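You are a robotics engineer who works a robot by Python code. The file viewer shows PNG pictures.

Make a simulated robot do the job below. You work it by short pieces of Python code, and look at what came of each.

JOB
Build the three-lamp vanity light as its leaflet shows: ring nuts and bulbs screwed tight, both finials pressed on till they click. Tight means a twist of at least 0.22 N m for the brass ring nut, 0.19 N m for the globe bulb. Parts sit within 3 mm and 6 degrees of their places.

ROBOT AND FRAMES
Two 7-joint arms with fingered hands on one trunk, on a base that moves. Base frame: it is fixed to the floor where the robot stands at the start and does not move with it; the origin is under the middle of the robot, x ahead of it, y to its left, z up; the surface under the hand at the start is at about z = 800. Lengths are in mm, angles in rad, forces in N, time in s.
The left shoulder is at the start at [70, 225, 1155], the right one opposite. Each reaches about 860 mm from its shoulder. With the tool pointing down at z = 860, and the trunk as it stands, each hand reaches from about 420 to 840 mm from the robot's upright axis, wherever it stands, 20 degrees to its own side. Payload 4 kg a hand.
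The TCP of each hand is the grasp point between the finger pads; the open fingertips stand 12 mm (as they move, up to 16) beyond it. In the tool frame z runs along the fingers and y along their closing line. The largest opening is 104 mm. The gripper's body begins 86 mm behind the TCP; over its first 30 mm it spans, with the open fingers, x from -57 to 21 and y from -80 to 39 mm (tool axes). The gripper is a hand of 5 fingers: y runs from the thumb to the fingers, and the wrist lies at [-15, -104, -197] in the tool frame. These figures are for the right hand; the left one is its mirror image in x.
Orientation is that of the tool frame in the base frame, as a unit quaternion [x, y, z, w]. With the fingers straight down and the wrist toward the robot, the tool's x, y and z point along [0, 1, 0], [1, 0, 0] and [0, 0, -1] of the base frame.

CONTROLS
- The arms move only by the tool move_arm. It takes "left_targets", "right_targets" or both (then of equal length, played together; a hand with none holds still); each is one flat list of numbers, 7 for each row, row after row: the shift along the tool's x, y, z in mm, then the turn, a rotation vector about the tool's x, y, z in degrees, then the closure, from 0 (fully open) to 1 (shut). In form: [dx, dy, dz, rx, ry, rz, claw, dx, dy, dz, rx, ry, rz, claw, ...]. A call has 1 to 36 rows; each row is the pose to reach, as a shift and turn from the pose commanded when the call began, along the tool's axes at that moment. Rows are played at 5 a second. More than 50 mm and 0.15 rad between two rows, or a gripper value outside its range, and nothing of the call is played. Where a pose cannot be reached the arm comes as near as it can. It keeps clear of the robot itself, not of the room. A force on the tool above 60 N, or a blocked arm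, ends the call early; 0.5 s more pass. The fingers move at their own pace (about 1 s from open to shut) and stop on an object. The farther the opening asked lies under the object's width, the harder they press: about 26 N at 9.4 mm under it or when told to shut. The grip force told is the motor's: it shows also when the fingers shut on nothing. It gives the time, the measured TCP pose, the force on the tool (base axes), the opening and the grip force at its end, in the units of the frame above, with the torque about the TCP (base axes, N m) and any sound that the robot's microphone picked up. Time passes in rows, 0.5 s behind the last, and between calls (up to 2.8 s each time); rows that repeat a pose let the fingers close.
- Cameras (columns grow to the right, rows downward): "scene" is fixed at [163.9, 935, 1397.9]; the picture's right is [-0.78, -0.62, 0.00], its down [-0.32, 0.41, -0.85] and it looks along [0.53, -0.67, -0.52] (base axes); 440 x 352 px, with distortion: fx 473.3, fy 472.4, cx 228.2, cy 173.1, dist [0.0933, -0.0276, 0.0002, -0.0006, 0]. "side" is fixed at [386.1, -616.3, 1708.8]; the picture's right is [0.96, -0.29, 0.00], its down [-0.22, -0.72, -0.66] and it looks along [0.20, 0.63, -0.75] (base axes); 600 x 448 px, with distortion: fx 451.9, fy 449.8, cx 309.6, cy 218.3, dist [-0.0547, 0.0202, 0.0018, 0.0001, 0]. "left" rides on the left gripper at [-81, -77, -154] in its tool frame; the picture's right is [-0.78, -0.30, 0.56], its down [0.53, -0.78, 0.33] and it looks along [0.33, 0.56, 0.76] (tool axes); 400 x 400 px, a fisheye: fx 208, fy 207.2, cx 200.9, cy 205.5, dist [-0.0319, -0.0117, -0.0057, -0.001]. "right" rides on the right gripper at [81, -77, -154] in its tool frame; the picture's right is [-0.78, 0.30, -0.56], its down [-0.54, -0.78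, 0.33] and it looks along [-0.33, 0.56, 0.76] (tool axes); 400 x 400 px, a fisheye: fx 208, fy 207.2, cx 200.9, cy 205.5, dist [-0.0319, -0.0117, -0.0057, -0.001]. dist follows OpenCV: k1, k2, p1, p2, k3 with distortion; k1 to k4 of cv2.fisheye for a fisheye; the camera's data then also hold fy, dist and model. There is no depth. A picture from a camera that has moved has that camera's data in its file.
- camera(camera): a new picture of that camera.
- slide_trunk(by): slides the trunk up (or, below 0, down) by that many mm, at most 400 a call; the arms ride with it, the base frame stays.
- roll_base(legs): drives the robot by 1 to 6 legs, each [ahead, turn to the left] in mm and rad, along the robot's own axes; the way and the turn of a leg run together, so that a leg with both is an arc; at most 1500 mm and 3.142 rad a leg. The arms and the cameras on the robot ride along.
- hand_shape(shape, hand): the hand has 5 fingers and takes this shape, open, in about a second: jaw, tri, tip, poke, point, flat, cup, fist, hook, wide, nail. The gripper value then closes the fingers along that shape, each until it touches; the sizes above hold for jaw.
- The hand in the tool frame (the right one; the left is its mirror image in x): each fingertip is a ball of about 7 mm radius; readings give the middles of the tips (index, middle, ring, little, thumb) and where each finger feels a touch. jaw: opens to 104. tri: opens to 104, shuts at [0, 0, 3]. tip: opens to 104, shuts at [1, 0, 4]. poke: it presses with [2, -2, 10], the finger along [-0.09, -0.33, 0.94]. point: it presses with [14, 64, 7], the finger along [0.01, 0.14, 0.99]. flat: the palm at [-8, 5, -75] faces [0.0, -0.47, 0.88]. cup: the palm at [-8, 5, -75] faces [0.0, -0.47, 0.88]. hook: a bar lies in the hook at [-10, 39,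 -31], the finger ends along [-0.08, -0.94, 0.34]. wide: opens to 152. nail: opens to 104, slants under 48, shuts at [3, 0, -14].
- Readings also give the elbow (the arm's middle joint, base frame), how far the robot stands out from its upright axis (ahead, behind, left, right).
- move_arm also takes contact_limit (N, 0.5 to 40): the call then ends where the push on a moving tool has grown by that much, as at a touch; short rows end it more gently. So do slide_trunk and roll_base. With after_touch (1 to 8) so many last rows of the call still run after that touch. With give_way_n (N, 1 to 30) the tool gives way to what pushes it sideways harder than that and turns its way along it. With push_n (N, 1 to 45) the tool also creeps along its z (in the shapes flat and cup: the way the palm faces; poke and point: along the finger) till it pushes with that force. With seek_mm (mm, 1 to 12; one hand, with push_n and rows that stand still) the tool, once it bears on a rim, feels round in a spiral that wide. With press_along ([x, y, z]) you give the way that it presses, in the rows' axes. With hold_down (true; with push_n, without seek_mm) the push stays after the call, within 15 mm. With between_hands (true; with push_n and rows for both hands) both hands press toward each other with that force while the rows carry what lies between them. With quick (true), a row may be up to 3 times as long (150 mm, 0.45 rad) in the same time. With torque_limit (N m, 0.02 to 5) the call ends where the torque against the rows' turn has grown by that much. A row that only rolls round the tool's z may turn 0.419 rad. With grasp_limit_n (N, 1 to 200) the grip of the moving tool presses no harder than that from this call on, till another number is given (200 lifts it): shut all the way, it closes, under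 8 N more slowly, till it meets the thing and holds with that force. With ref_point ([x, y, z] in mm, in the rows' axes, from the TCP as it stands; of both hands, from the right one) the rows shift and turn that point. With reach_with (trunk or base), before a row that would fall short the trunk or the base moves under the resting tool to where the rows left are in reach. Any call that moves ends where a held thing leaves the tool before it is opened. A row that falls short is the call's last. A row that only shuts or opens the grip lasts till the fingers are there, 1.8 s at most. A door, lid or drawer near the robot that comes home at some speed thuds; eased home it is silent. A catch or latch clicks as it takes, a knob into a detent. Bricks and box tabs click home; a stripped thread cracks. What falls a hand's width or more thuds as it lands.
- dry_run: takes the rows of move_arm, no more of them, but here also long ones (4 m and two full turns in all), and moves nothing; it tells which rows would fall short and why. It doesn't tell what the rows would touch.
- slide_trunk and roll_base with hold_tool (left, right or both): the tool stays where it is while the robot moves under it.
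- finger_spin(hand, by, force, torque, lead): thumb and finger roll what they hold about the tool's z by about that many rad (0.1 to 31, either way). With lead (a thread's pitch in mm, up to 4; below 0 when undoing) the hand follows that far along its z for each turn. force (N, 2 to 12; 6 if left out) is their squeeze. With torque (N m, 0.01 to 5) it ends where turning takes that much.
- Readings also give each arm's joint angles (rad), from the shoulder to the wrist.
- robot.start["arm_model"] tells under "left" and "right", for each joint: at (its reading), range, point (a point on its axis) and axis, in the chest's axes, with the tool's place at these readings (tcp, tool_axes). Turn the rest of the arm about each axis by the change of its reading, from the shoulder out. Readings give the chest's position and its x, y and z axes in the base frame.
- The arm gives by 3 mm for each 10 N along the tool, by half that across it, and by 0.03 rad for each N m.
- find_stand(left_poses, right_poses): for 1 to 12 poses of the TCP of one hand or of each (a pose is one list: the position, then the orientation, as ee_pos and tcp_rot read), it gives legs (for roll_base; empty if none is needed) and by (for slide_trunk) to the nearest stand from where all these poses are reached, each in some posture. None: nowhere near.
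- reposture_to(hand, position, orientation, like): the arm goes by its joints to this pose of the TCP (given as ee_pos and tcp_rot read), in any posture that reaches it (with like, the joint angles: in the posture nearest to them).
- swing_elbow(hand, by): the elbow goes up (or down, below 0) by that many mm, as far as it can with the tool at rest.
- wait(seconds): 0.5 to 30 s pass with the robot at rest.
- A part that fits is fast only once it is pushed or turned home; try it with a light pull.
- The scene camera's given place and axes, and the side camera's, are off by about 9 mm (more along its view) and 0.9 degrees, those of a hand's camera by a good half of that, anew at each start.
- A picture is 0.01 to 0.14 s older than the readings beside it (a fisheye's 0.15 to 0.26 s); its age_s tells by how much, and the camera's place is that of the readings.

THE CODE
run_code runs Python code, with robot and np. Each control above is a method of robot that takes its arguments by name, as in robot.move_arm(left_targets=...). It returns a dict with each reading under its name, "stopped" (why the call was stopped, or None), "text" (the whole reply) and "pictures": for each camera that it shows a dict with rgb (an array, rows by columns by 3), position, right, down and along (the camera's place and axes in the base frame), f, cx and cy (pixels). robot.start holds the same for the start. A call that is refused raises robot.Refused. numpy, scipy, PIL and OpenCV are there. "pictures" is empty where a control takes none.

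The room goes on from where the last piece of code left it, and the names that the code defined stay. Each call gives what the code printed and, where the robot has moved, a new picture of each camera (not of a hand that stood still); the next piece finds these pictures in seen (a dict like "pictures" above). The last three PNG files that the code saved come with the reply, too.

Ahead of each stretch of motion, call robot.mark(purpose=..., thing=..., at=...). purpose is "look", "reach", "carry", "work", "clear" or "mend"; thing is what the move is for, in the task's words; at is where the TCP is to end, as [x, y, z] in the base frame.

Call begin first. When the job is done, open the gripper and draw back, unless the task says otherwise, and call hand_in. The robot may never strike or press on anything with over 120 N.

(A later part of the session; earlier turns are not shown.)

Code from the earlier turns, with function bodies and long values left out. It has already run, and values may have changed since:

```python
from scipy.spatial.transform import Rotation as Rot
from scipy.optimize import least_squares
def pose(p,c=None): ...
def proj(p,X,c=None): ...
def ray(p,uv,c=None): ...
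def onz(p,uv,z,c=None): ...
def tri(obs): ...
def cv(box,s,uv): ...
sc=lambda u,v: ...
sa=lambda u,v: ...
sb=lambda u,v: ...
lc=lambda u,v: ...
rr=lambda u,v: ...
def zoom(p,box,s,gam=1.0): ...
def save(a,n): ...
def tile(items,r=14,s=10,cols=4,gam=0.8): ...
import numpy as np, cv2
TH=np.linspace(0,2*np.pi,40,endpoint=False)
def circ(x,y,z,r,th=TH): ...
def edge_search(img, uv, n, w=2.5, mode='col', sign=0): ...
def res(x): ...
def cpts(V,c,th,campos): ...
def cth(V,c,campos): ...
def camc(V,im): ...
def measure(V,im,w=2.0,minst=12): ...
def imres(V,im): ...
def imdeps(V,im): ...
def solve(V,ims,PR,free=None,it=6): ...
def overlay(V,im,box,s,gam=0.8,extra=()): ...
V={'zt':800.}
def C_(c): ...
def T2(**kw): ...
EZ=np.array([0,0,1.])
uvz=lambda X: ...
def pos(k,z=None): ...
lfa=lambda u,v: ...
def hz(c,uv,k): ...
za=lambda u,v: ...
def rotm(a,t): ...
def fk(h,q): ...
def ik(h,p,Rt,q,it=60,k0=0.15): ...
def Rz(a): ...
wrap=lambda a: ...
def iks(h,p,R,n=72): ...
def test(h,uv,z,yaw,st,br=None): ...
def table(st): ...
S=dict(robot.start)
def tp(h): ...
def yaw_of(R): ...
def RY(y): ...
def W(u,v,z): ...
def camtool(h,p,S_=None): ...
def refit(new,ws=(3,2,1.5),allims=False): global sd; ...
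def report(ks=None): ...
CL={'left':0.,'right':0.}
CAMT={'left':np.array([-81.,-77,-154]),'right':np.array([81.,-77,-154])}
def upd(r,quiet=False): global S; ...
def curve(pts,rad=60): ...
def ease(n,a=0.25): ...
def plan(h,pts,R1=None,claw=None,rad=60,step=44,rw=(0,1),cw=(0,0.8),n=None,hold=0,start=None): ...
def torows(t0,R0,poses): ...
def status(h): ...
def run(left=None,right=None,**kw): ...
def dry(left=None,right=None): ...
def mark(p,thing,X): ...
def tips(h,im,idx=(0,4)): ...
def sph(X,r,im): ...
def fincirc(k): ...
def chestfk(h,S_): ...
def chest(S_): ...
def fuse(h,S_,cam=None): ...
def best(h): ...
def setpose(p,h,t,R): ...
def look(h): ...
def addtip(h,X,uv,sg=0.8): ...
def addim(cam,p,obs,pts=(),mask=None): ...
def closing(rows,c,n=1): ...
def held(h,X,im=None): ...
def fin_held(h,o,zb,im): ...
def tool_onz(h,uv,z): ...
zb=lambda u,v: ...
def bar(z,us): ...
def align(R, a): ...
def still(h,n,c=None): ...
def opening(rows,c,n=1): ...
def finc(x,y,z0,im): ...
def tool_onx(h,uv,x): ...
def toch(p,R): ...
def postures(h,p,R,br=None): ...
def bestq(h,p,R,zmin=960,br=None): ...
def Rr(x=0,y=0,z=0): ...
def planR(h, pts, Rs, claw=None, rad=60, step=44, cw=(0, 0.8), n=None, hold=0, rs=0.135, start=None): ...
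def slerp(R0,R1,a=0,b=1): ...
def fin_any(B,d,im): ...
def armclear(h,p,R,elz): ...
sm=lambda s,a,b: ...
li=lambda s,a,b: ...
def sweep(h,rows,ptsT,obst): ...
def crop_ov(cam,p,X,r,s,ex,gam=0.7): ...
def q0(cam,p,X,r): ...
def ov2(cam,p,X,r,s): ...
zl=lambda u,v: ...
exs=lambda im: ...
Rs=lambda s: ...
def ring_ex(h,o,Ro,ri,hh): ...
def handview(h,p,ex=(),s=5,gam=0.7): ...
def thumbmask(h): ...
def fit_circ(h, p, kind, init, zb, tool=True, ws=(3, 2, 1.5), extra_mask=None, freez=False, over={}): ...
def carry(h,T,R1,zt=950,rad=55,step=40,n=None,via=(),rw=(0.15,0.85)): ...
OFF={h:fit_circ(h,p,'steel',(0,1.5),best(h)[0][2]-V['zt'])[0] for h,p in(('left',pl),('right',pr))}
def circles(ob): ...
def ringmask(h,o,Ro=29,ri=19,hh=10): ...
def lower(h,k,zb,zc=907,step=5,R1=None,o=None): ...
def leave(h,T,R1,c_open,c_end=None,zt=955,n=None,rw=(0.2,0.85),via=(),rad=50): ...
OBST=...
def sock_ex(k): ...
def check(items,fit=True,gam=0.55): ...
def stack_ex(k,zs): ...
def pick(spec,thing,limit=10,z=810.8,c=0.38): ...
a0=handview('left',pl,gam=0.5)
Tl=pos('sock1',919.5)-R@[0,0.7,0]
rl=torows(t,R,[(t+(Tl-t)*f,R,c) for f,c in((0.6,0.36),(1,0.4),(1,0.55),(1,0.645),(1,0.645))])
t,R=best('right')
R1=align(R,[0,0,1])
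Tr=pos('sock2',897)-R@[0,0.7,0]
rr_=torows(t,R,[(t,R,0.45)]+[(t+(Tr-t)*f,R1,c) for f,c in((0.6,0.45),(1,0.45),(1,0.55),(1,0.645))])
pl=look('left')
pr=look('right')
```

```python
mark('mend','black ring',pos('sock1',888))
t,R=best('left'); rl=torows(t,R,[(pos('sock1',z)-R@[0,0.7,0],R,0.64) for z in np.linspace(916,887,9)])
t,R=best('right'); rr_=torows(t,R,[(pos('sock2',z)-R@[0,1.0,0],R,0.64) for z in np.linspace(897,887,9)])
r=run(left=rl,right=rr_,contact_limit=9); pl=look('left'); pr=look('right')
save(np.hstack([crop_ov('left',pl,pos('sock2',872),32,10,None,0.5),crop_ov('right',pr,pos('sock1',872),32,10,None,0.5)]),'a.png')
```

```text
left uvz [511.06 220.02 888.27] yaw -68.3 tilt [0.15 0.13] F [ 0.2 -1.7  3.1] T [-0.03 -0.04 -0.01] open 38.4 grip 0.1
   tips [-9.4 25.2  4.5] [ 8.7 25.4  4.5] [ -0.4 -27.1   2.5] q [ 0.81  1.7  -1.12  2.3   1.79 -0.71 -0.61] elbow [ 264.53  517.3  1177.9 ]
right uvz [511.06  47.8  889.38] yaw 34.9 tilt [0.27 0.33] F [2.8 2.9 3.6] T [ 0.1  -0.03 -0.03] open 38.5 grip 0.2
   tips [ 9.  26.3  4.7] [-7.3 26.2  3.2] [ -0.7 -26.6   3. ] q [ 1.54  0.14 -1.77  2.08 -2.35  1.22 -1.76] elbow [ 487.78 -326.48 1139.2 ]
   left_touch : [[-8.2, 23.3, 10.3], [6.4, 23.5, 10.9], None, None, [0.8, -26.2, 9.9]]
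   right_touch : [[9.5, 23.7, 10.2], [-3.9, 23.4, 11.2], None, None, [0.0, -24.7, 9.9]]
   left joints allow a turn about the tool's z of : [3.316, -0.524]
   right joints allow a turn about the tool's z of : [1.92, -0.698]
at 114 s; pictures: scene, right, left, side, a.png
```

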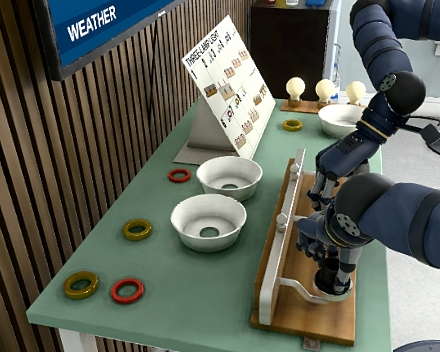

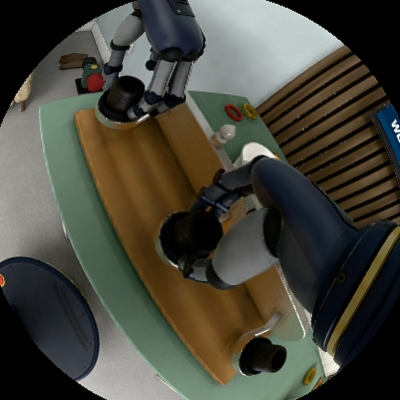

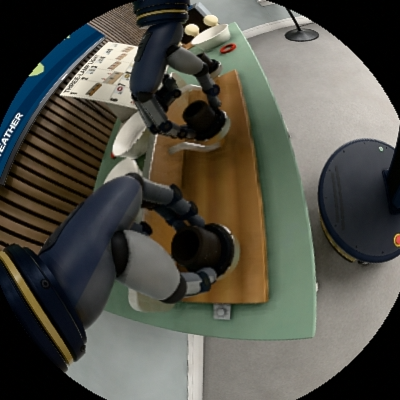

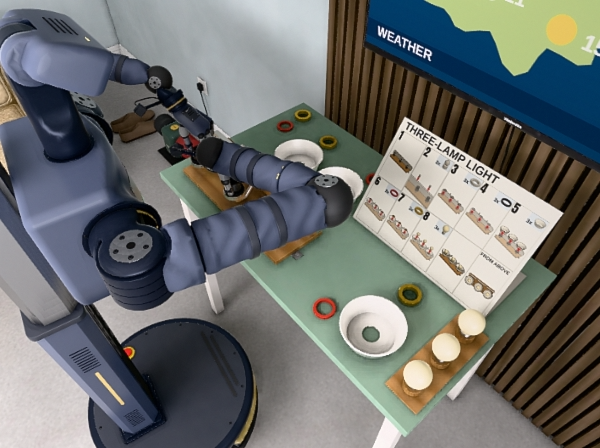

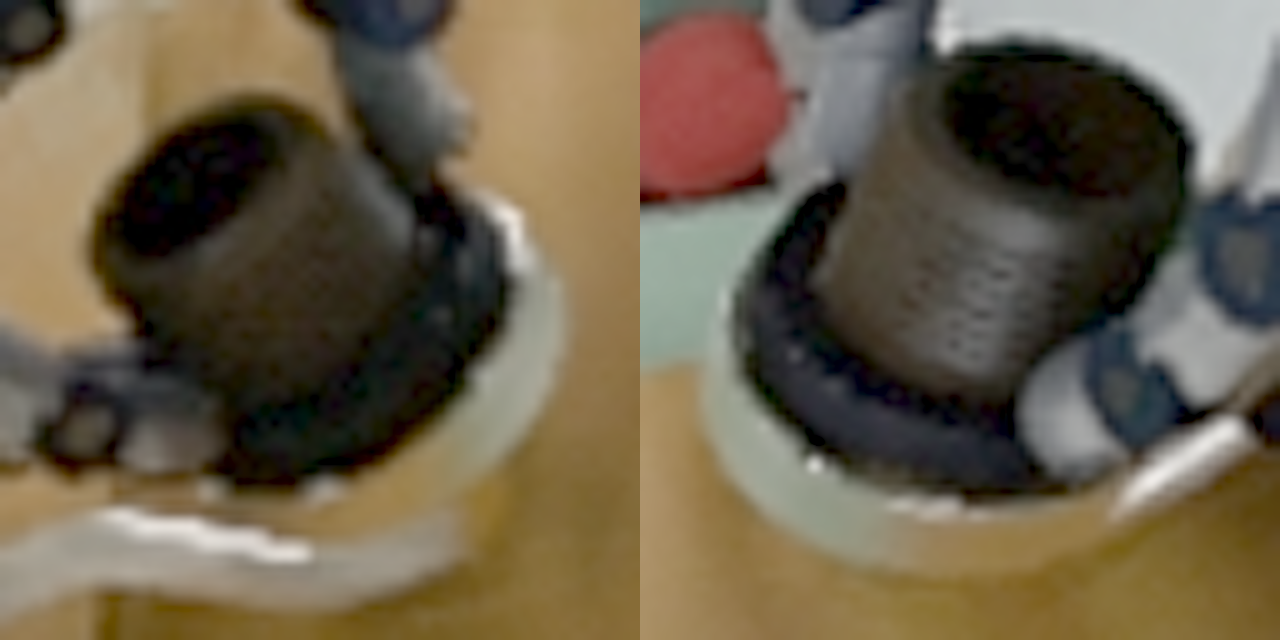

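```python
for y in(-10,0,10,20): print(y,bestq('right',pos('shC',835),RY(y)))
TL_=pos('shA',890); TR_=pos('shC',890)
rr_=leave('right',TR_,RY(5),0.5,c_end=0.0,zt=965,rad=55); rl=leave('left',TL_,RY(-45),0.5,c_end=0.0,zt=975,n=len(rr_)-1,rad=55); print(len(rl),len(rr_)); dry(left=rl,right=rr_)
PTS2={'tcp':[0,0,12],'thumb':[0,-60,12],'fing':[0,60,12]}
print(sweep('left',rl,PTS2,OBST),sweep('right',rr_,PTS2,OBST))
mark('reach','shade',TL_); r=run(left=rl,right=rr_)
r=upd(robot.hand_shape(shape='wide',hand='left')); r=upd(robot.hand_shape(shape='wide',hand='right')); CL.update(left=0.,right=0.)
pl=look('left'); pr=look('right'); print(S['left_fingertips'],S['right_fingertips'],S['left_opening'],S['right_opening'])
i17=addim('left',pl,'shA shB brassB',mask=thumbmask('left')); i18=addim('right',pr,'shC redC',mask=thumbmask('right'))
refit([i17,i18],(3,2,1.5)); report(['shA','shB','shC'])
save(np.hstack([overlay(V,i17,(100,120,350,370),3),overlay(V,i18,(60,120,310,370),3)]),'a.png')
pd=look('side'); save(zoom(pd,(180,130,310,250),8,0.7),'b.png')
```

```text
-10 (array([-0.22,  1.07,  0.09,  2.15, -2.38,  1.15, -2.6 ]), np.float64(0.37), array([ 110.67, -540.24,  998.21]))
0 (array([-0.28,  1.46, -0.07,  2.1 , -2.21,  0.76, -2.54]), np.float64(0.41), array([ 127.54, -579.93, 1112.32]))
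10 (array([-0.52,  1.83, -0.07,  2.05, -2.1 ,  0.33, -2.5 ]), np.float64(0.46), array([ 179.16, -578.46, 1218.01]))
20 (array([-0.62,  2.12, -0.18,  1.99,  0.96,  0.03,  0.77]), np.float64(0.44), array([ 239.57, -550.48, 1281.42]))
20 20
DRY every row is in reach
left fingertips at the last pose, as now bent (base frame): [[678.0, 352.0, 883.0], [685.0, 368.0, 883.0], [660.0, 395.0, 942.0], [664.0, 407.0, 948.0], [633.0, 379.0, 884.0]]
right fingertips at the last pose, as now bent (base frame): [[676.0, -193.0, 885.0], [685.0, -207.0, 885.0], [665.0, -238.0, 945.0], [669.0, -248.0, 952.0], [635.0, -226.0, 887.0]]
{('tcp', 's1'): 0, ('tcp', 'f1'): 44, ('thumb', 's1'): 43, ('thumb', 'f1'): 55, ('fing', 's1'): 41, ('fing', 'f1'): 41} {('tcp', 's2'): 0, ('tcp', 's3'): 49, ('tcp', 'f2'): 89, ('thumb', 's2'): 43, ('thumb', 's3'): 60, ('fing', 's2'): 41, ('fing', 's3'): 62, ('fing', 'f1'): 58, ('fing', 'f2'): 45}
left uvz [751.37  69.22 888.95] yaw -45.3 tilt [-0.11  0.19] F [0.7 0.4 0.4] T [0.   0.02 0.01] open 102.8 grip 0.2
   tips [-9.2 55.9  3.8] [ 8.2 58.7  3.9] [  0.  -59.2   1.8] q [ 1.08  0.78 -1.06  1.64  1.17 -1.09  0.1 ] elbow [ 479.51  376.   1047.  ]
right uvz [ 513.57 -462.58  889.39] yaw 5.3 tilt [-0.91 -0.24] F [ 0.1 -0.3  0. ] T [ 0.   -0.03  0.05] open 103.2 grip 0.0
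   tips [ 9.  57.3  3.1] [-7.7 59.4  3.6] [ -0.5 -58.4   3.1] q [ 1.5   1.61 -1.72  2.13 -1.93  0.79 -2.73] elbow [ 124.95 -584.38 1149.1 ]
   left joints allow a turn about the tool's z of : [2.094, -3.316]
   right joints allow a turn about the tool's z of : [5.934, 0.0]
[[-6.7, 80.9, -14.6], [10.9, 83.3, -13.7], [27.0, 83.2, -17.2], [44.9, 76.5, -37.1], [0.3, -83.0, -15.1]] [[6.1, 81.7, -13.7], [-11.5, 80.0, -11.4], [-29.0, 73.0, -11.5], [-46.0, 68.7, -28.2], [0.0, -83.1, -14.0]] 152.0 151.1
zt 800.09 sock.h 104.27
scene [ 5.08  2.94 11.43] [ 0.25 -0.16  0.77]
side [-0.33 -0.54 -9.91] [ 0.11  0.23 -0.57]
left [ 4.77 -2.72  1.69] [ 0.56 -0.13 -0.21]
right [2.17 7.72 3.83] [-0.08  0.22  0.04]
shA [751.38  69.22]±0.3; shB [751.05 -96.11]±0.3; shC [ 514.   -462.43]±0.5
at 122 s; pictures: scene, right, left, side, a.png, b.png
```

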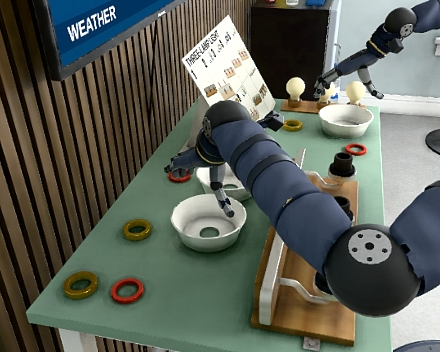

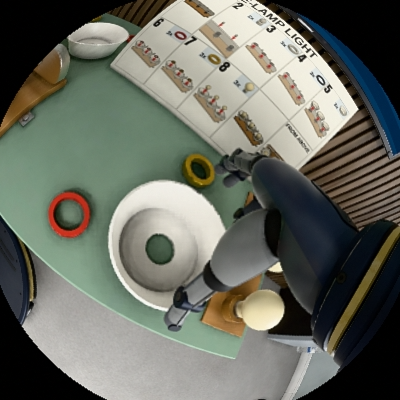

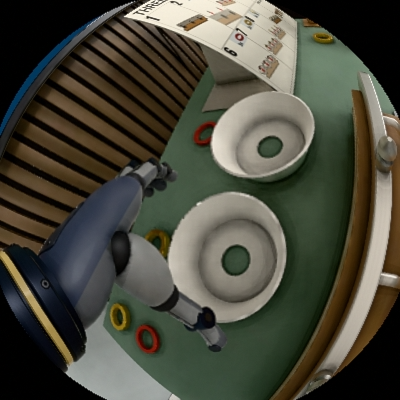

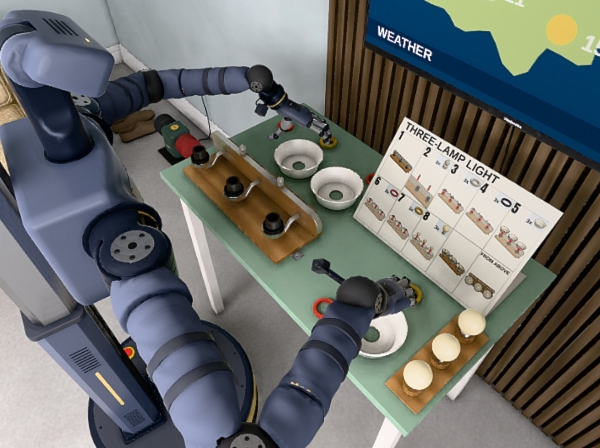

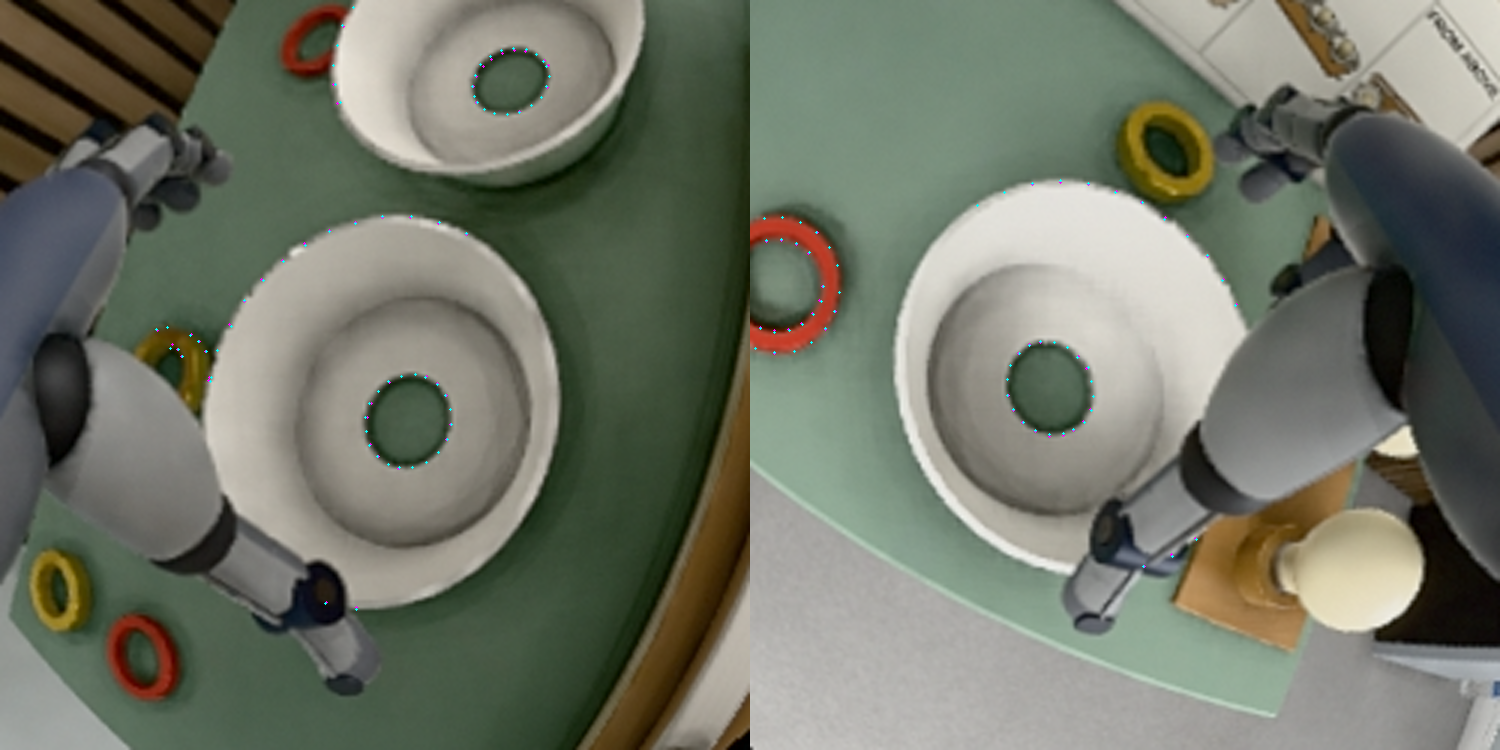

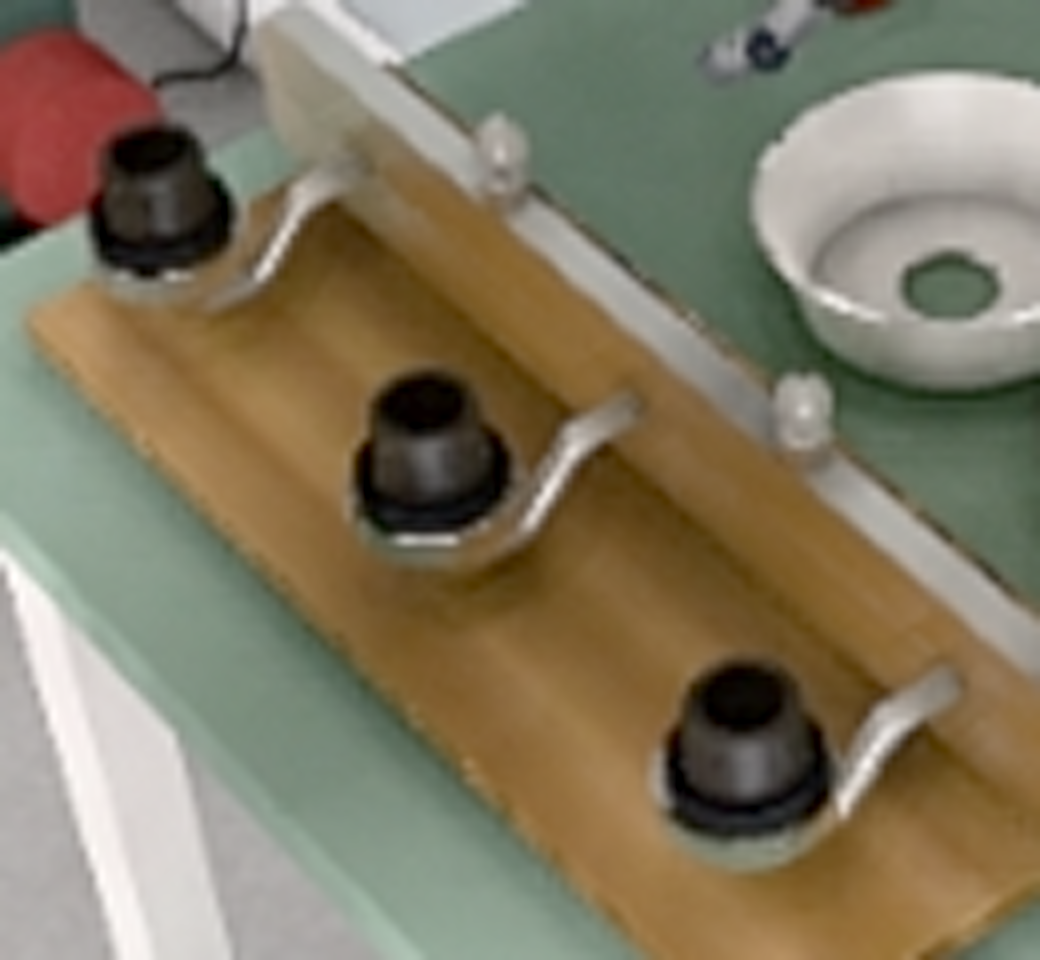

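```python
ps=look('scene'); t,R=best('right'); im=dict(id='x',cam='scene',p=ps,E=[]); a=overlay(V,im,(305,40,395,145),12,0.6,extra=[circ(*pos('shC')[:2],846.7,73),circ(*pos('shC')[:2],800,54)]).copy()
for y in range(-100,101,20):
    for z in range(-80,1,20):
        q=(proj(ps,t+R@[0,y,z],C_('scene'))[0]+0.5-[305,40])*12
        cv2.circle(a,tuple(q.astype(int).tolist()),2,(255,255,0),-1); cv2.putText(a,f'{y},{z}',(int(q[0])+3,int(q[1])-3),0,0.33,(255,0,255),1)
save(a,'a.png')
im=dict(id='x',cam='left',p=setpose(pl,'left',np.zeros(3),np.eye(3)),E=[]); a=overlay(V,im,(110,140,250,360),6,0.6).copy()
for y in range(-100,101,10):
    for z in range(-60,1,10):
        q=(proj(im['p'],[0,y,z],C_('left'))[0]+0.5-[110,140])*6
        cv2.circle(a,tuple(q.astype(int).tolist()),2,(255,255,0),-1)
        if y%20==0 and z%20==0: cv2.putText(a,f'{y},{z}',(int(q[0])+3,int(q[1])-3),0,0.36,(255,0,255),1)
save(a,'b.png')
```

```text
at 122 s; pictures: a.png, b.png
```

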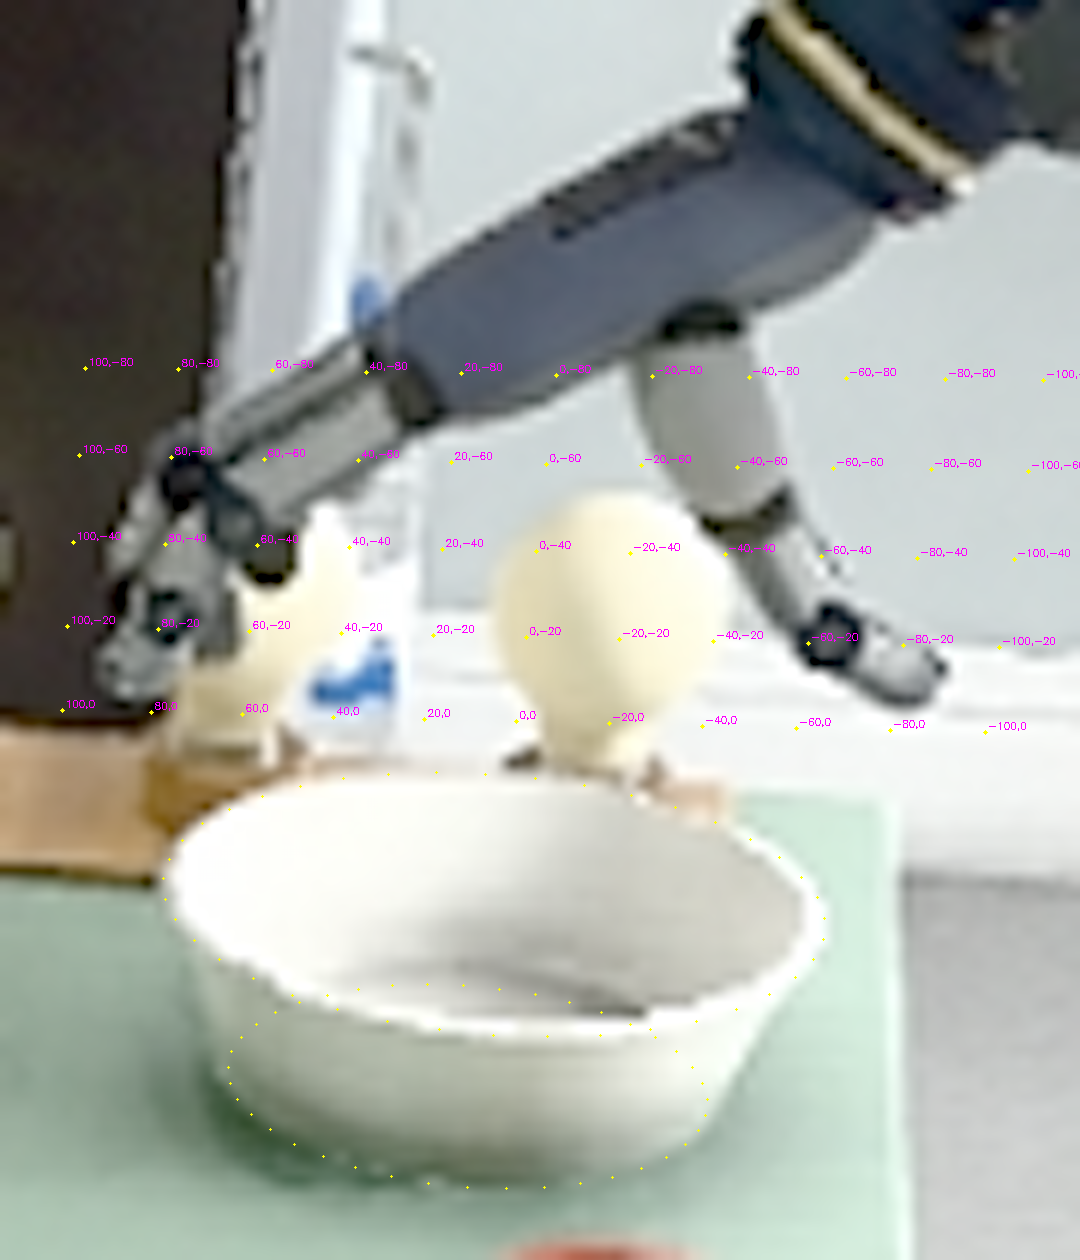

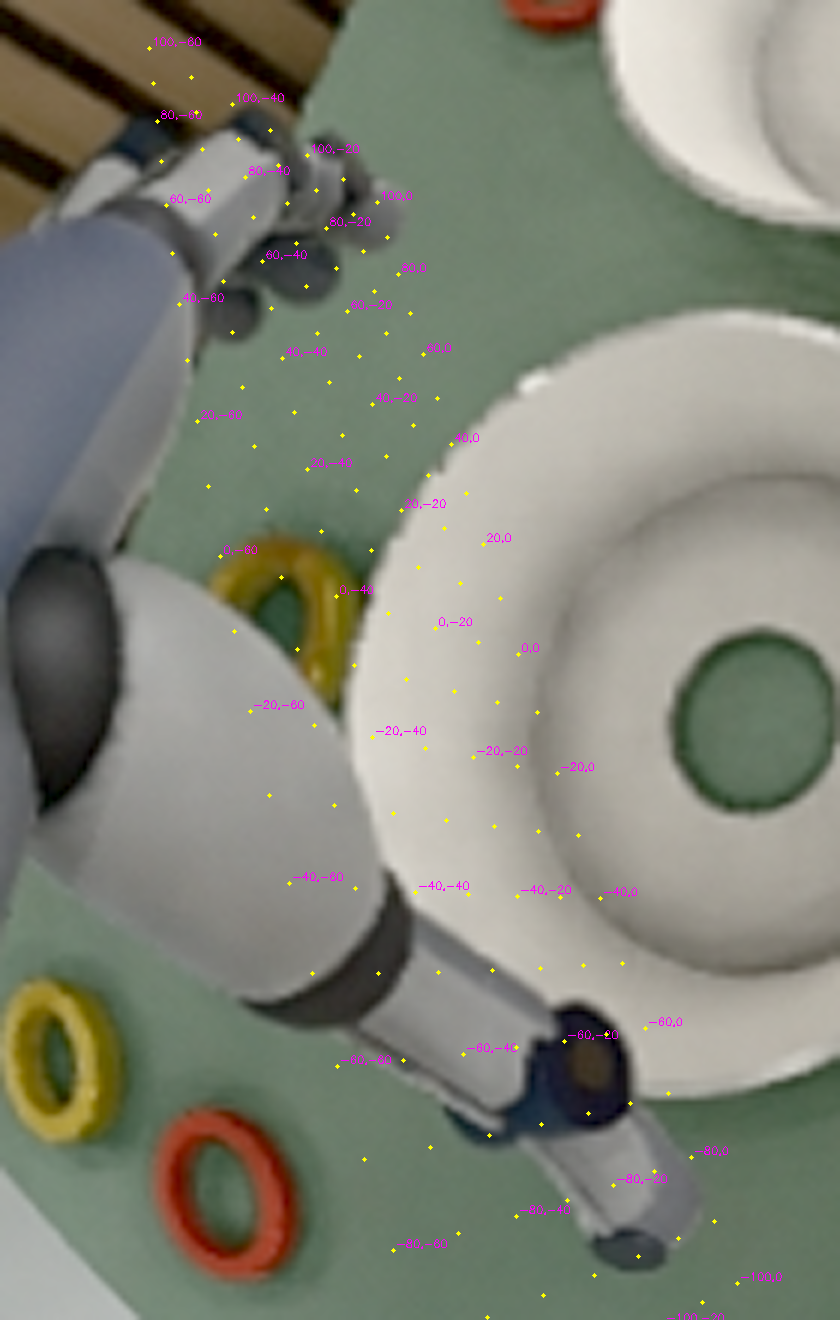

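```python
PC=np.array([0,0,3.3]); TILT=30
def shade_pose(C,yaw,hp=24.,tilt=TILT):
    R=RY(yaw)@Rr(x=tilt); er=RY(yaw)[:,1]; p=C+er*(55.5+(hp-3)*np.tan(np.radians(19)))+[0,0,hp]
    return p-R@PC,R,er
for h,k,z,yaws in(('left','shA',800,(-45,-30)),('left','sock2',878,(-90,-100)),('left','sock2',930,(-90,-100)),('left','shB',800,(60,75,90)),('left','sock1',878,(60,75,90)),('left','sock1',930,(60,75,90)),('right','shC',800,(0,-10)),('right','sock3',878,(-50,-65,-80)),('right','sock3',930,(-50,-65,-80))):
    for y in yaws:
        p,R,_=shade_pose(pos(k,z),y); print(h,k,z,y,bestq(h,p,R,zmin=990))
```

```text
left shA 800 -45 (array([ 1.4 ,  0.2 , -1.58,  0.69,  1.52, -1.3 , -0.16]), np.float64(0.61), array([ 554.18,  192.7 , 1098.87]))
left shA 800 -30 (array([ 1.36,  0.21, -1.42,  0.64,  1.36, -1.34,  0.05]), np.float64(0.61), array([ 551.88,  195.35, 1086.65]))
left sock2 878 -90 (array([ 1.45,  0.49, -1.53,  2.05,  1.46, -1.48,  0.12]), np.float64(0.47), array([ 542.69,  286.53, 1118.81]))
left sock2 878 -100 (array([ 1.37,  0.48, -1.44,  2.08,  1.43, -1.57, -0.02]), np.float64(0.43), array([ 540.22,  282.62, 1094.36]))
left sock2 930 -90 (array([ 1.57,  0.49, -1.49,  2.05,  1.6 , -1.53,  0.13]), np.float64(0.47), array([ 544.85,  285.58, 1155.46]))
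left sock2 930 -100 (array([ 1.57,  0.48, -1.48,  2.08,  1.61, -1.53, -0.  ]), np.float64(0.43), array([ 545.64,  282.91, 1154.86]))
left shB 800 60 (array([ 1.45,  0.19, -1.71,  0.87,  1.46, -1.41,  1.91]), np.float64(0.59), array([ 555.93,  186.48, 1110.85]))
left shB 800 75 (array([ 1.54,  0.23, -1.89,  1.02,  1.62, -1.35,  2.25]), np.float64(0.63), array([ 558.11,  201.47, 1136.89]))
left shB 800 90 (array([ 1.37,  0.29, -1.55,  1.14,  1.34, -1.56,  2.56]), np.float64(0.44), array([ 550.66,  222.72, 1088.16]))
left sock1 878 60 (array([ 0.41,  1.41, -0.42,  2.21,  1.33, -1.69,  1.87]), np.float64(0.3), array([ 313.77,  506.66, 1105.3 ]))
left sock1 878 75 (array([ 0.04,  1.43, -0.05,  2.27,  1.35, -1.72,  2.14]), np.float64(0.24), array([ 295.53,  511.11, 1105.66]))
left sock1 878 90 (array([-0.18,  1.34,  0.2 ,  2.34,  1.33, -1.83,  2.4 ]), np.float64(0.18), array([ 279.82,  509.24, 1080.21]))
left sock1 930 60 (array([ 2.28,  1.48, -2.21,  2.21,  1.54, -1.63,  1.89]), np.float64(0.3), array([ 315.28,  509.25, 1173.01]))
left sock1 930 75 (array([ 0.66,  1.54, -0.55,  2.27,  1.52, -1.74,  2.15]), np.float64(0.24), array([ 299.3 ,  513.78, 1148.65]))
left sock1 930 90 (array([-0.85,  1.53,  0.97,  2.34,  1.55, -1.77,  2.44]), np.float64(0.18), array([ 284.65,  516.64, 1147.13]))
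right shC 800 0 (array([ 1.61,  1.05, -1.95,  1.54, -1.58,  1.12, -2.79]), np.float64(0.21), array([ 303.76, -554.36, 1152.77]))
right shC 800 -10 (array([ 1.63,  1.07, -1.97,  1.52, -1.59,  1.11, -2.64]), np.float64(0.36), array([ 298.48, -556.74, 1155.36]))
right sock3 878 -50 (array([ 1.75,  0.59, -1.87,  1.97, -1.61,  1.4 , -1.04]), np.float64(0.55), array([ 419.21, -460.57, 1198.71]))
right sock3 878 -65 (array([ 1.68,  0.65, -1.79,  2.04, -1.64,  1.49, -0.76]), np.float64(0.47), array([ 409.38, -475.22, 1180.06]))
right sock3 878 -80 (array([ 1.6 ,  0.69, -1.69,  2.11, -1.66,  1.58, -0.46]), np.float64(0.4), array([ 401.75, -484.88, 1158.73]))
right sock3 930 -50 (array([ 1.87,  0.6 , -1.84,  1.97, -1.49,  1.45, -1.08]), np.float64(0.55), array([ 410.84, -460.83, 1231.62]))
right sock3 930 -65 (array([ 1.89,  0.64, -1.86,  2.04, -1.47,  1.46, -0.79]), np.float64(0.47), array([ 400.78, -470.72, 1235.79]))
right sock3 930 -80 (array([ 1.82,  0.68, -1.76,  2.11, -1.48,  1.55, -0.48]), np.float64(0.4), array([ 396.08, -482.08, 1216.22]))
at 122 s; pictures: none, as the robot has not moved
```

```python
def wall_approach(h,k,yaw,n=None,zt=None):
    T,R1,er=shade_pose(pos(k,V['zt']),yaw); up=er*np.sin(np.radians(19))+EZ*np.cos(np.radians(19)); t,R=best(h)
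    pre=T+up*62
    return T,R1,planR(h,[pre+[0,0,6],T+up*30,T],slerp(R,R1,0.0,0.55),claw=0.79,cw=(0,0.45),rad=25,step=20,n=n)
T,R1,_=wall_approach('left','shA',-48)
mark('reach','shade',T); r=upd(robot.hand_shape(shape='tri',hand='left')); CL['left']=0.; look('left')
T,R1,rl=wall_approach('left','shA',-48); print(len(rl),rl[:,6]); dry(left=rl)
r=run(left=rl); pl=look('left'); ps=look('scene'); pd=look('side')
def shade_ex(C,n=EZ):
    Rn=align(np.eye(3),-np.array(n)).T
    return [circ(0,0,z,r_)@Rn.T+C for z,r_ in((46.7,73),(4,20.5),(4,54))]
im=dict(id='x',cam='left',p=pl,E=[])
save(overlay(V,im,(100,170,340,400),4,0.9,extra=shade_ex(pos('shA',800))+[sph(X,7,im) for X in tips('left',im,(0,1,4))]),'a.png')
save(np.hstack([crop_ov(c,p,T+[0,0,20],45,7,None,0.9) for c,p in(('scene',ps),('side',pd))]),'b.png')
```

```text
10 [0.08 0.28 0.44 0.6  0.79 0.79 0.79 0.79 0.79 0.79]
DRY every row is in reach
left fingertips at the last pose, as now bent (base frame): [[760.0, 315.0, 794.0], [767.0, 331.0, 794.0], [746.0, 358.0, 874.0], [750.0, 369.0, 878.0], [669.0, 364.0, 855.0]]
left uvz [794.53  21.5  826.23] yaw -47.9 tilt [-19.14  21.15] F [ 0.  -0.4  0.5] T [-0.01  0.    0.  ] open 21.3 grip 0.1
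   tips [-9.6 18.8  4.1] [ 9.4 18.9  4.3] [ -0.1 -19.7   3. ] q [ 1.29  0.19 -1.23  0.71  1.2  -1.42 -0.22] elbow [ 548.41  189.85 1066.5 ]
   left joints allow a turn about the tool's z of : [0.175, -1.396]
at 125 s; pictures: scene, left, side, a.png, b.png
```

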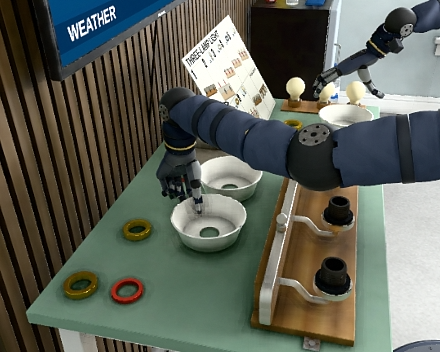

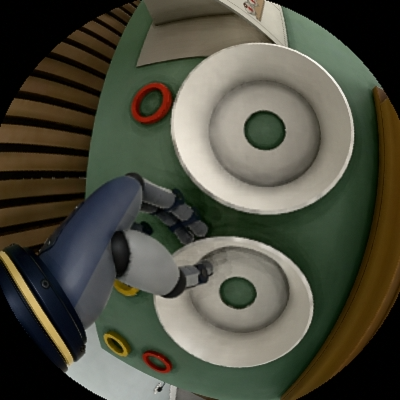

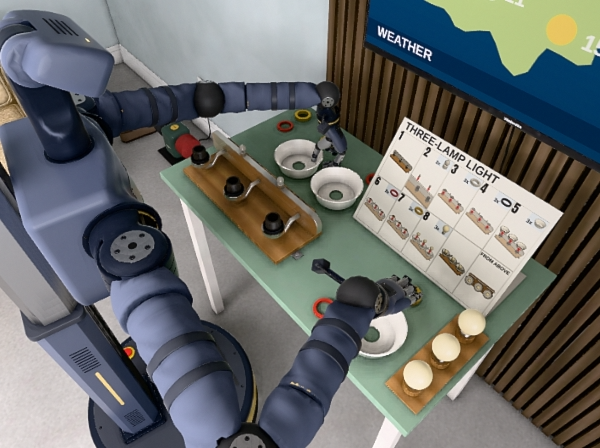

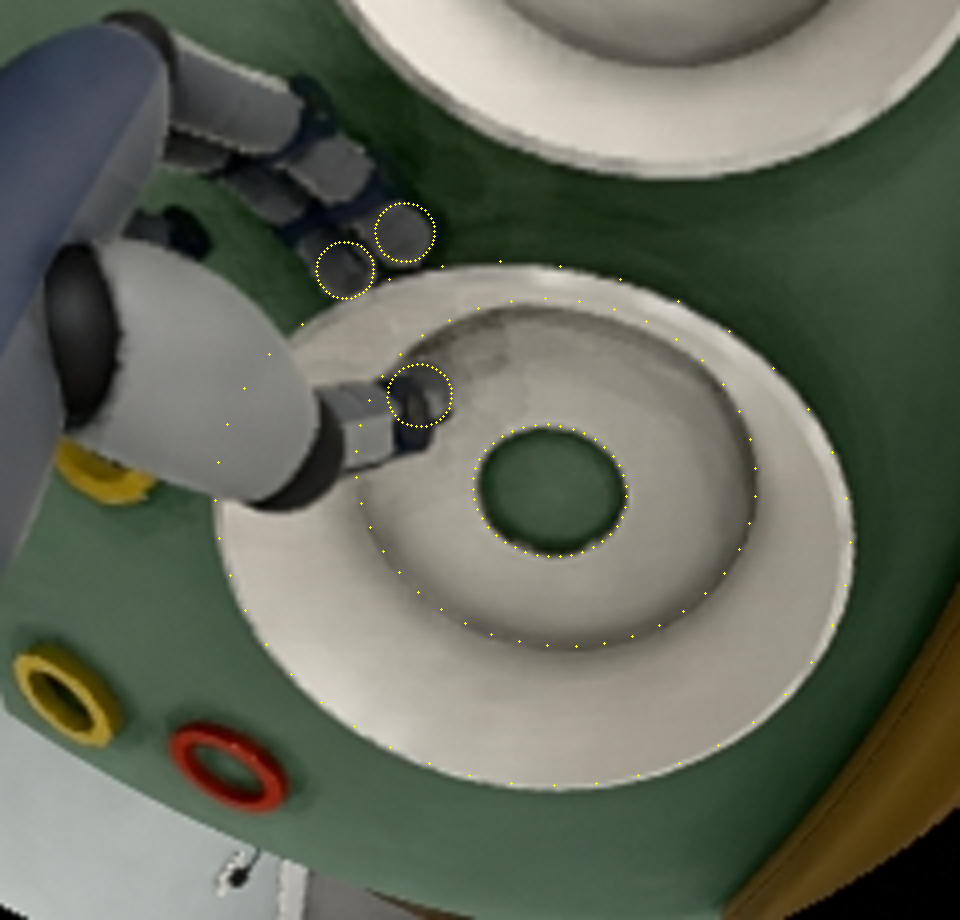

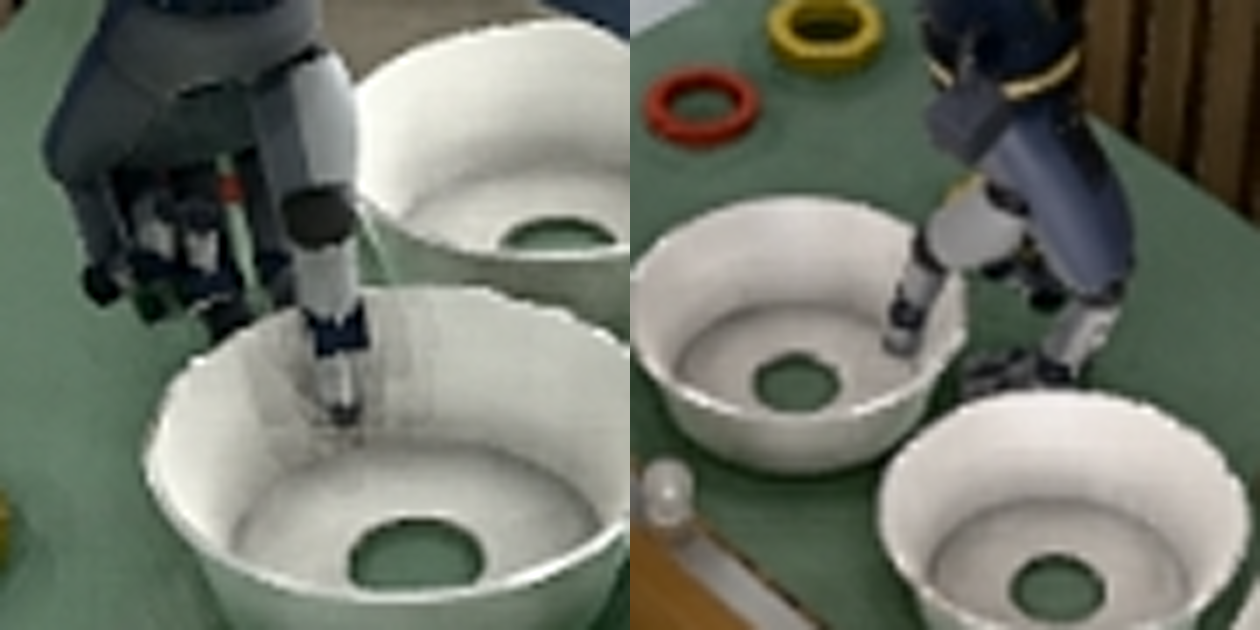

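```python
def fit_shade(h,p,C0,n0,ws=(6,4,2.5,2),show=True):
    # returns the shade's foot centre and axis in the base frame from one hand picture
    c=C_(h); img=p['rgb'].astype(np.float32); m=thumbmask(h); cam=pose(p,c)[1]
    R0=align(np.eye(3),-np.array(n0)).T; x=np.r_[C0,0,0]
    def pts(x,z,r_,th): return circ(0,0,z,r_,th)@(Rot.from_rotvec([x[3],x[4],0]).as_matrix()@R0).T+x[:3]
    CS=[(46.2,73,-1,np.linspace(0,2*np.pi,60,endpoint=False)),(2.2,20.4,1,TH[::2])]
    for w in ws:
        E=[]
        for z,r_,sg,th in CS:
            uv=proj(p,pts(x,z,r_,th),c); tg=proj(p,pts(x,z,r_,th+.01),c)-uv; n=np.c_[tg[:,1],-tg[:,0]]; n/=np.linalg.norm(n,axis=1)[:,None]; n*=np.sign(((uv-uv.mean(0))*n).sum(1))[:,None]
            off,st=edge_search(img,uv,n,w,sign=sg); ok=(st>25)&~m(uv)&(np.hypot(uv[:,0]-201,uv[:,1]-205)<203)&(uv[:,1]<396)
            E.append((z,r_,th[ok],(uv+off[:,None]*n)[ok],n[ok]))
        f=lambda x:np.concatenate([((proj(p,pts(x,z,r_,th),c)-q)*n).sum(1) for z,r_,th,q,n in E if len(th)])
        s=least_squares(f,x,loss='soft_l1',f_scale=0.4,x_scale=[1,1,1,.02,.02]); x=s.x
    n=(Rot.from_rotvec([x[3],x[4],0]).as_matrix()@R0)[:,2]
    if show: print('shade',uvz(x[:3]),'lean (u,v) deg',np.degrees(uvz(n)[:2]),'pts',[len(e[2]) for e in E],'med',round(float(np.median(np.abs(s.fun))),2))
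    return x[:3],n
Cs,ns=fit_shade('left',pl,pos('shA',800),EZ)
mark('reach','shade',T); r=run(left=np.array([[0,0,0,0,0,0,c] for c in(0.9,1,1,1)]),grasp_limit_n=22); pl=look('left')
Cs,ns=fit_shade('left',pl,Cs,ns)
im=dict(id='x',cam='left',p=pl,E=[]); ps=look('scene'); pd=look('side')
save(overlay(V,im,(100,170,340,400),4,0.9,extra=shade_ex(Cs,ns)+[sph(X,7,im) for X in tips('left',im,(0,1,4))]),'a.png')
save(np.hstack([crop_ov(c,p,T+[0,0,20],45,7,lambda im:shade_ex(Cs,ns),0.9) for c,p in(('scene',ps),('side',pd))]),'b.png')
```

```text
shade [750.57  69.26 802.22] lean (u,v) deg [0.2  0.18] pts [51, 17] med 0.1
left uvz [795.06  20.52 826.62] yaw -47.9 tilt [-18.9   21.08] F [1.6 0.7 0.8] T [-0.03 -0.14 -0.03] open 0.9 grip 22.2
   tips [-6.9  2.9  3.3] [8.4 4.9 2.8] [-1.2 -8.9  2.5] q [ 1.28  0.19 -1.23  0.71  1.2  -1.41 -0.22] elbow [ 547.32  190.33 1067.5 ]
   left_mean force : [-0.05, 0.15, 0.26]
   left_touch : [[-7.5, -0.9, 4.1], [4.2, 0.3, 9.1], None, None, [-1.5, -4.5, -0.8]]
   right_mean force : [0.2, 0.0, 0.19]
   left joints allow a turn about the tool's z of : [0.175, -1.396]
shade [748.67  64.94 802.49] lean (u,v) deg [0.42 0.03] pts [50, 19] med 0.14
at 127 s; pictures: scene, left, side, a.png, b.png
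```

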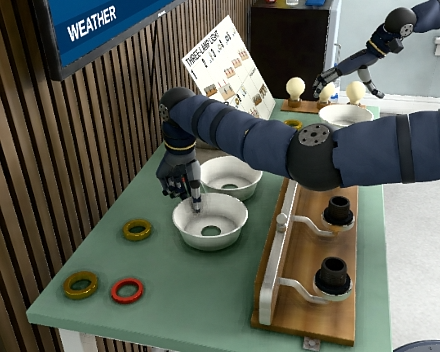

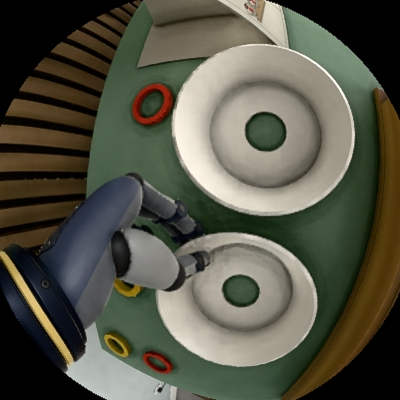

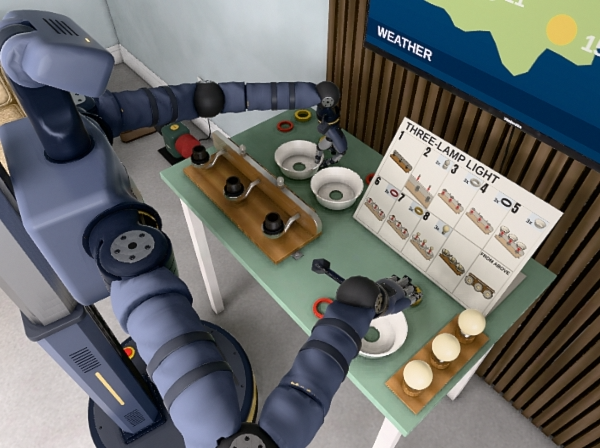

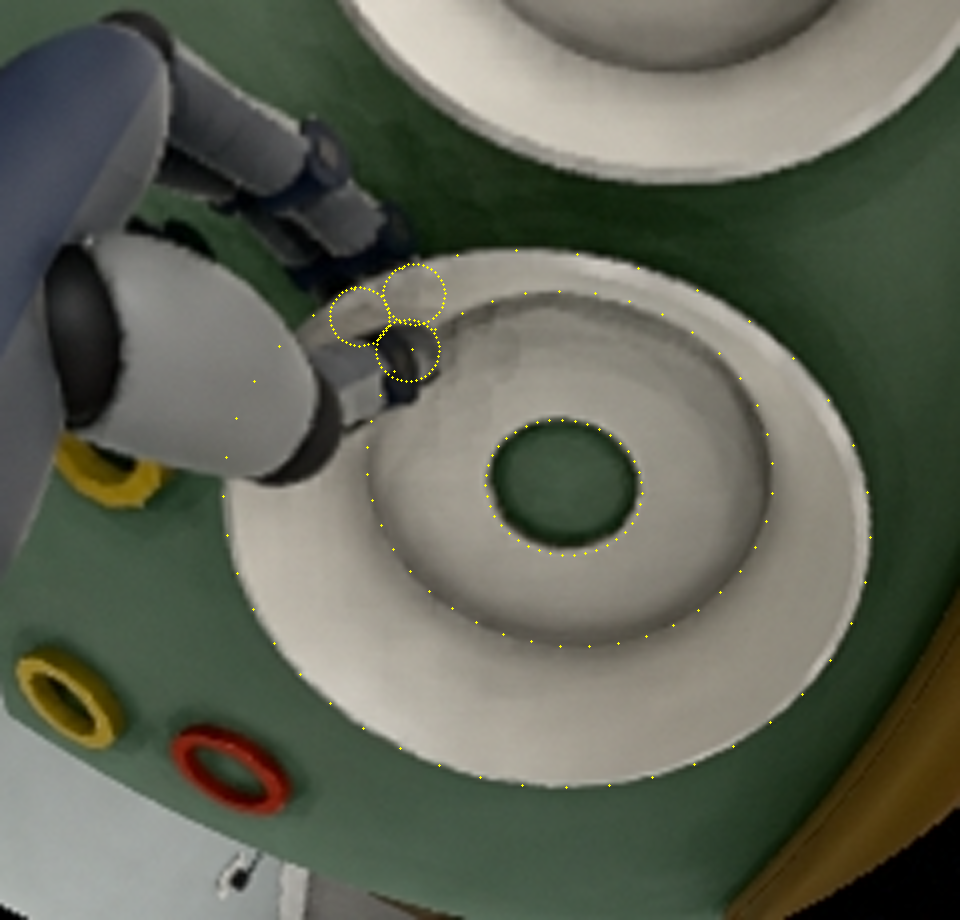

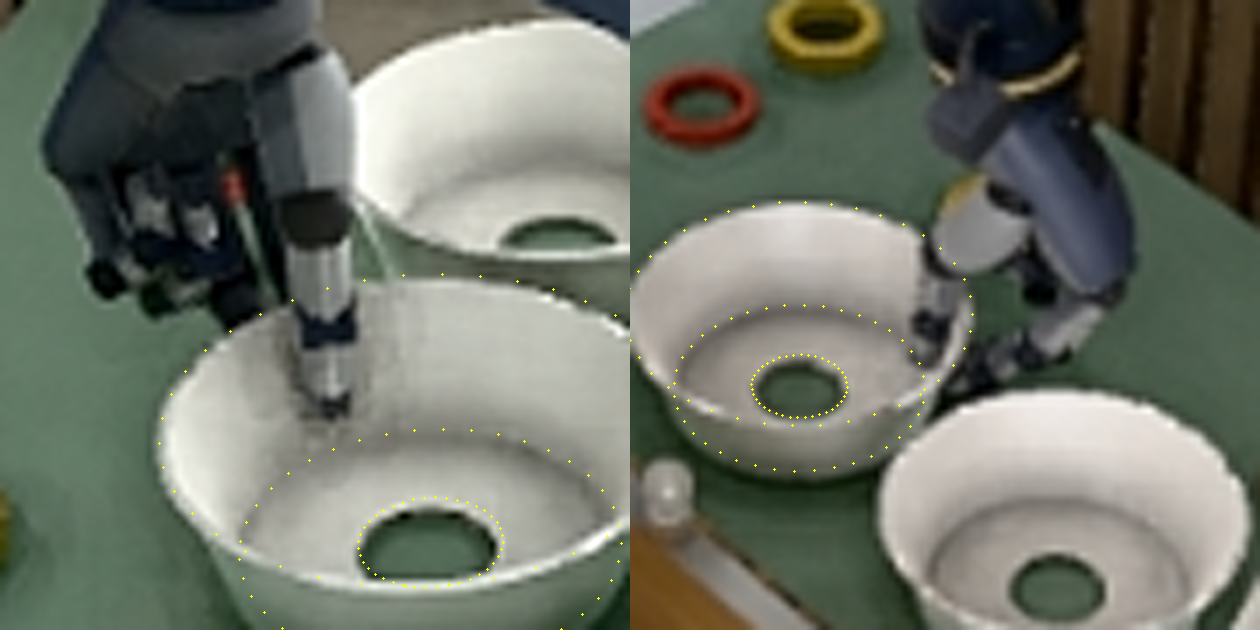

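```python
import inspect
_fs=fit_shade
def fit_shade(h,p,C0,n0,ws=(6,4,2.5,2)):
    C,n=_fs(h,p,C0,n0,ws,show=False); cam=pose(p,C_(h))[1]; M=C+n*30; C=C+(M-cam)*0.0125   # take out the depth bias seen on the table
    print('shade',uvz(C),'lean (u,v) deg',np.degrees(uvz(n)[:2])); return C,n
SH={}
def shade_in_hand(h,p,ws=(6,4,2.5,2)):
    t,R=best(h); C,n=fit_shade(h,p,t+R@SH[h][0],R@SH[h][1],ws); SH[h]=(R.T@(C-t),R.T@n); print(h,'in tool',*SH[h]); return C,n
t,R=best('left'); SH['left']=(R.T@(Cs-t),R.T@ns); shade_in_hand('left',pl)
T=t+[0,0,125]
mark('carry','shade',T); r=run(left=plan('left',[T],R,step=24,hold=2)); pl=look('left')
Cs,ns=shade_in_hand('left',pl,(10,8,6,4,2.5,2)); im=dict(id='x',cam='left',p=pl,E=[]); ps=look('scene'); pd=look('side')
save(overlay(V,im,(100,170,340,400),4,0.9,extra=shade_ex(Cs,ns)),'a.png')
save(np.hstack([crop_ov(c,p,Cs+[0,0,30],50,7,lambda im:shade_ex(Cs,ns),0.9) for c,p in(('scene',ps),('side',pd))]),'b.png')
```

```text
shade [748.81  66.3  800.45] lean (u,v) deg [0.42 0.03]
left in tool [ -3.75 -43.29  54.99] [ 0.01 -0.49 -0.87]
left uvz [795.44  20.34 950.91] yaw -47.9 tilt [-18.93  20.99] F [ 0.8  0.7 -2.4] T [-0.03 -0.15 -0.02] open 0.0 grip 22.1
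   tips [-8.1  3.3  2.8] [8.2 2.6 2.7] [-1.2 -8.9  2.5] q [ 1.47  0.22 -1.2   0.79  1.27 -1.62 -0.17] elbow [ 556.03  200.79 1128.5 ]
   left_mean force : [0.46, 0.03, -2.08]
   left_touch : [[-8.6, -0.8, 4.0], [5.0, -0.4, 8.8], None, None, [-1.1, -4.6, 0.2]]
   right_mean force : [0.33, 0.27, 0.18]
   left joints allow a turn about the tool's z of : [0.349, -1.745]
shade [748.23  65.58 924.73] lean (u,v) deg [3.11 2.44]
left in tool [ -4.94 -43.59  55.24] [ 0.07 -0.49 -0.87]
at 129 s; pictures: scene, left, side, a.png, b.png
```

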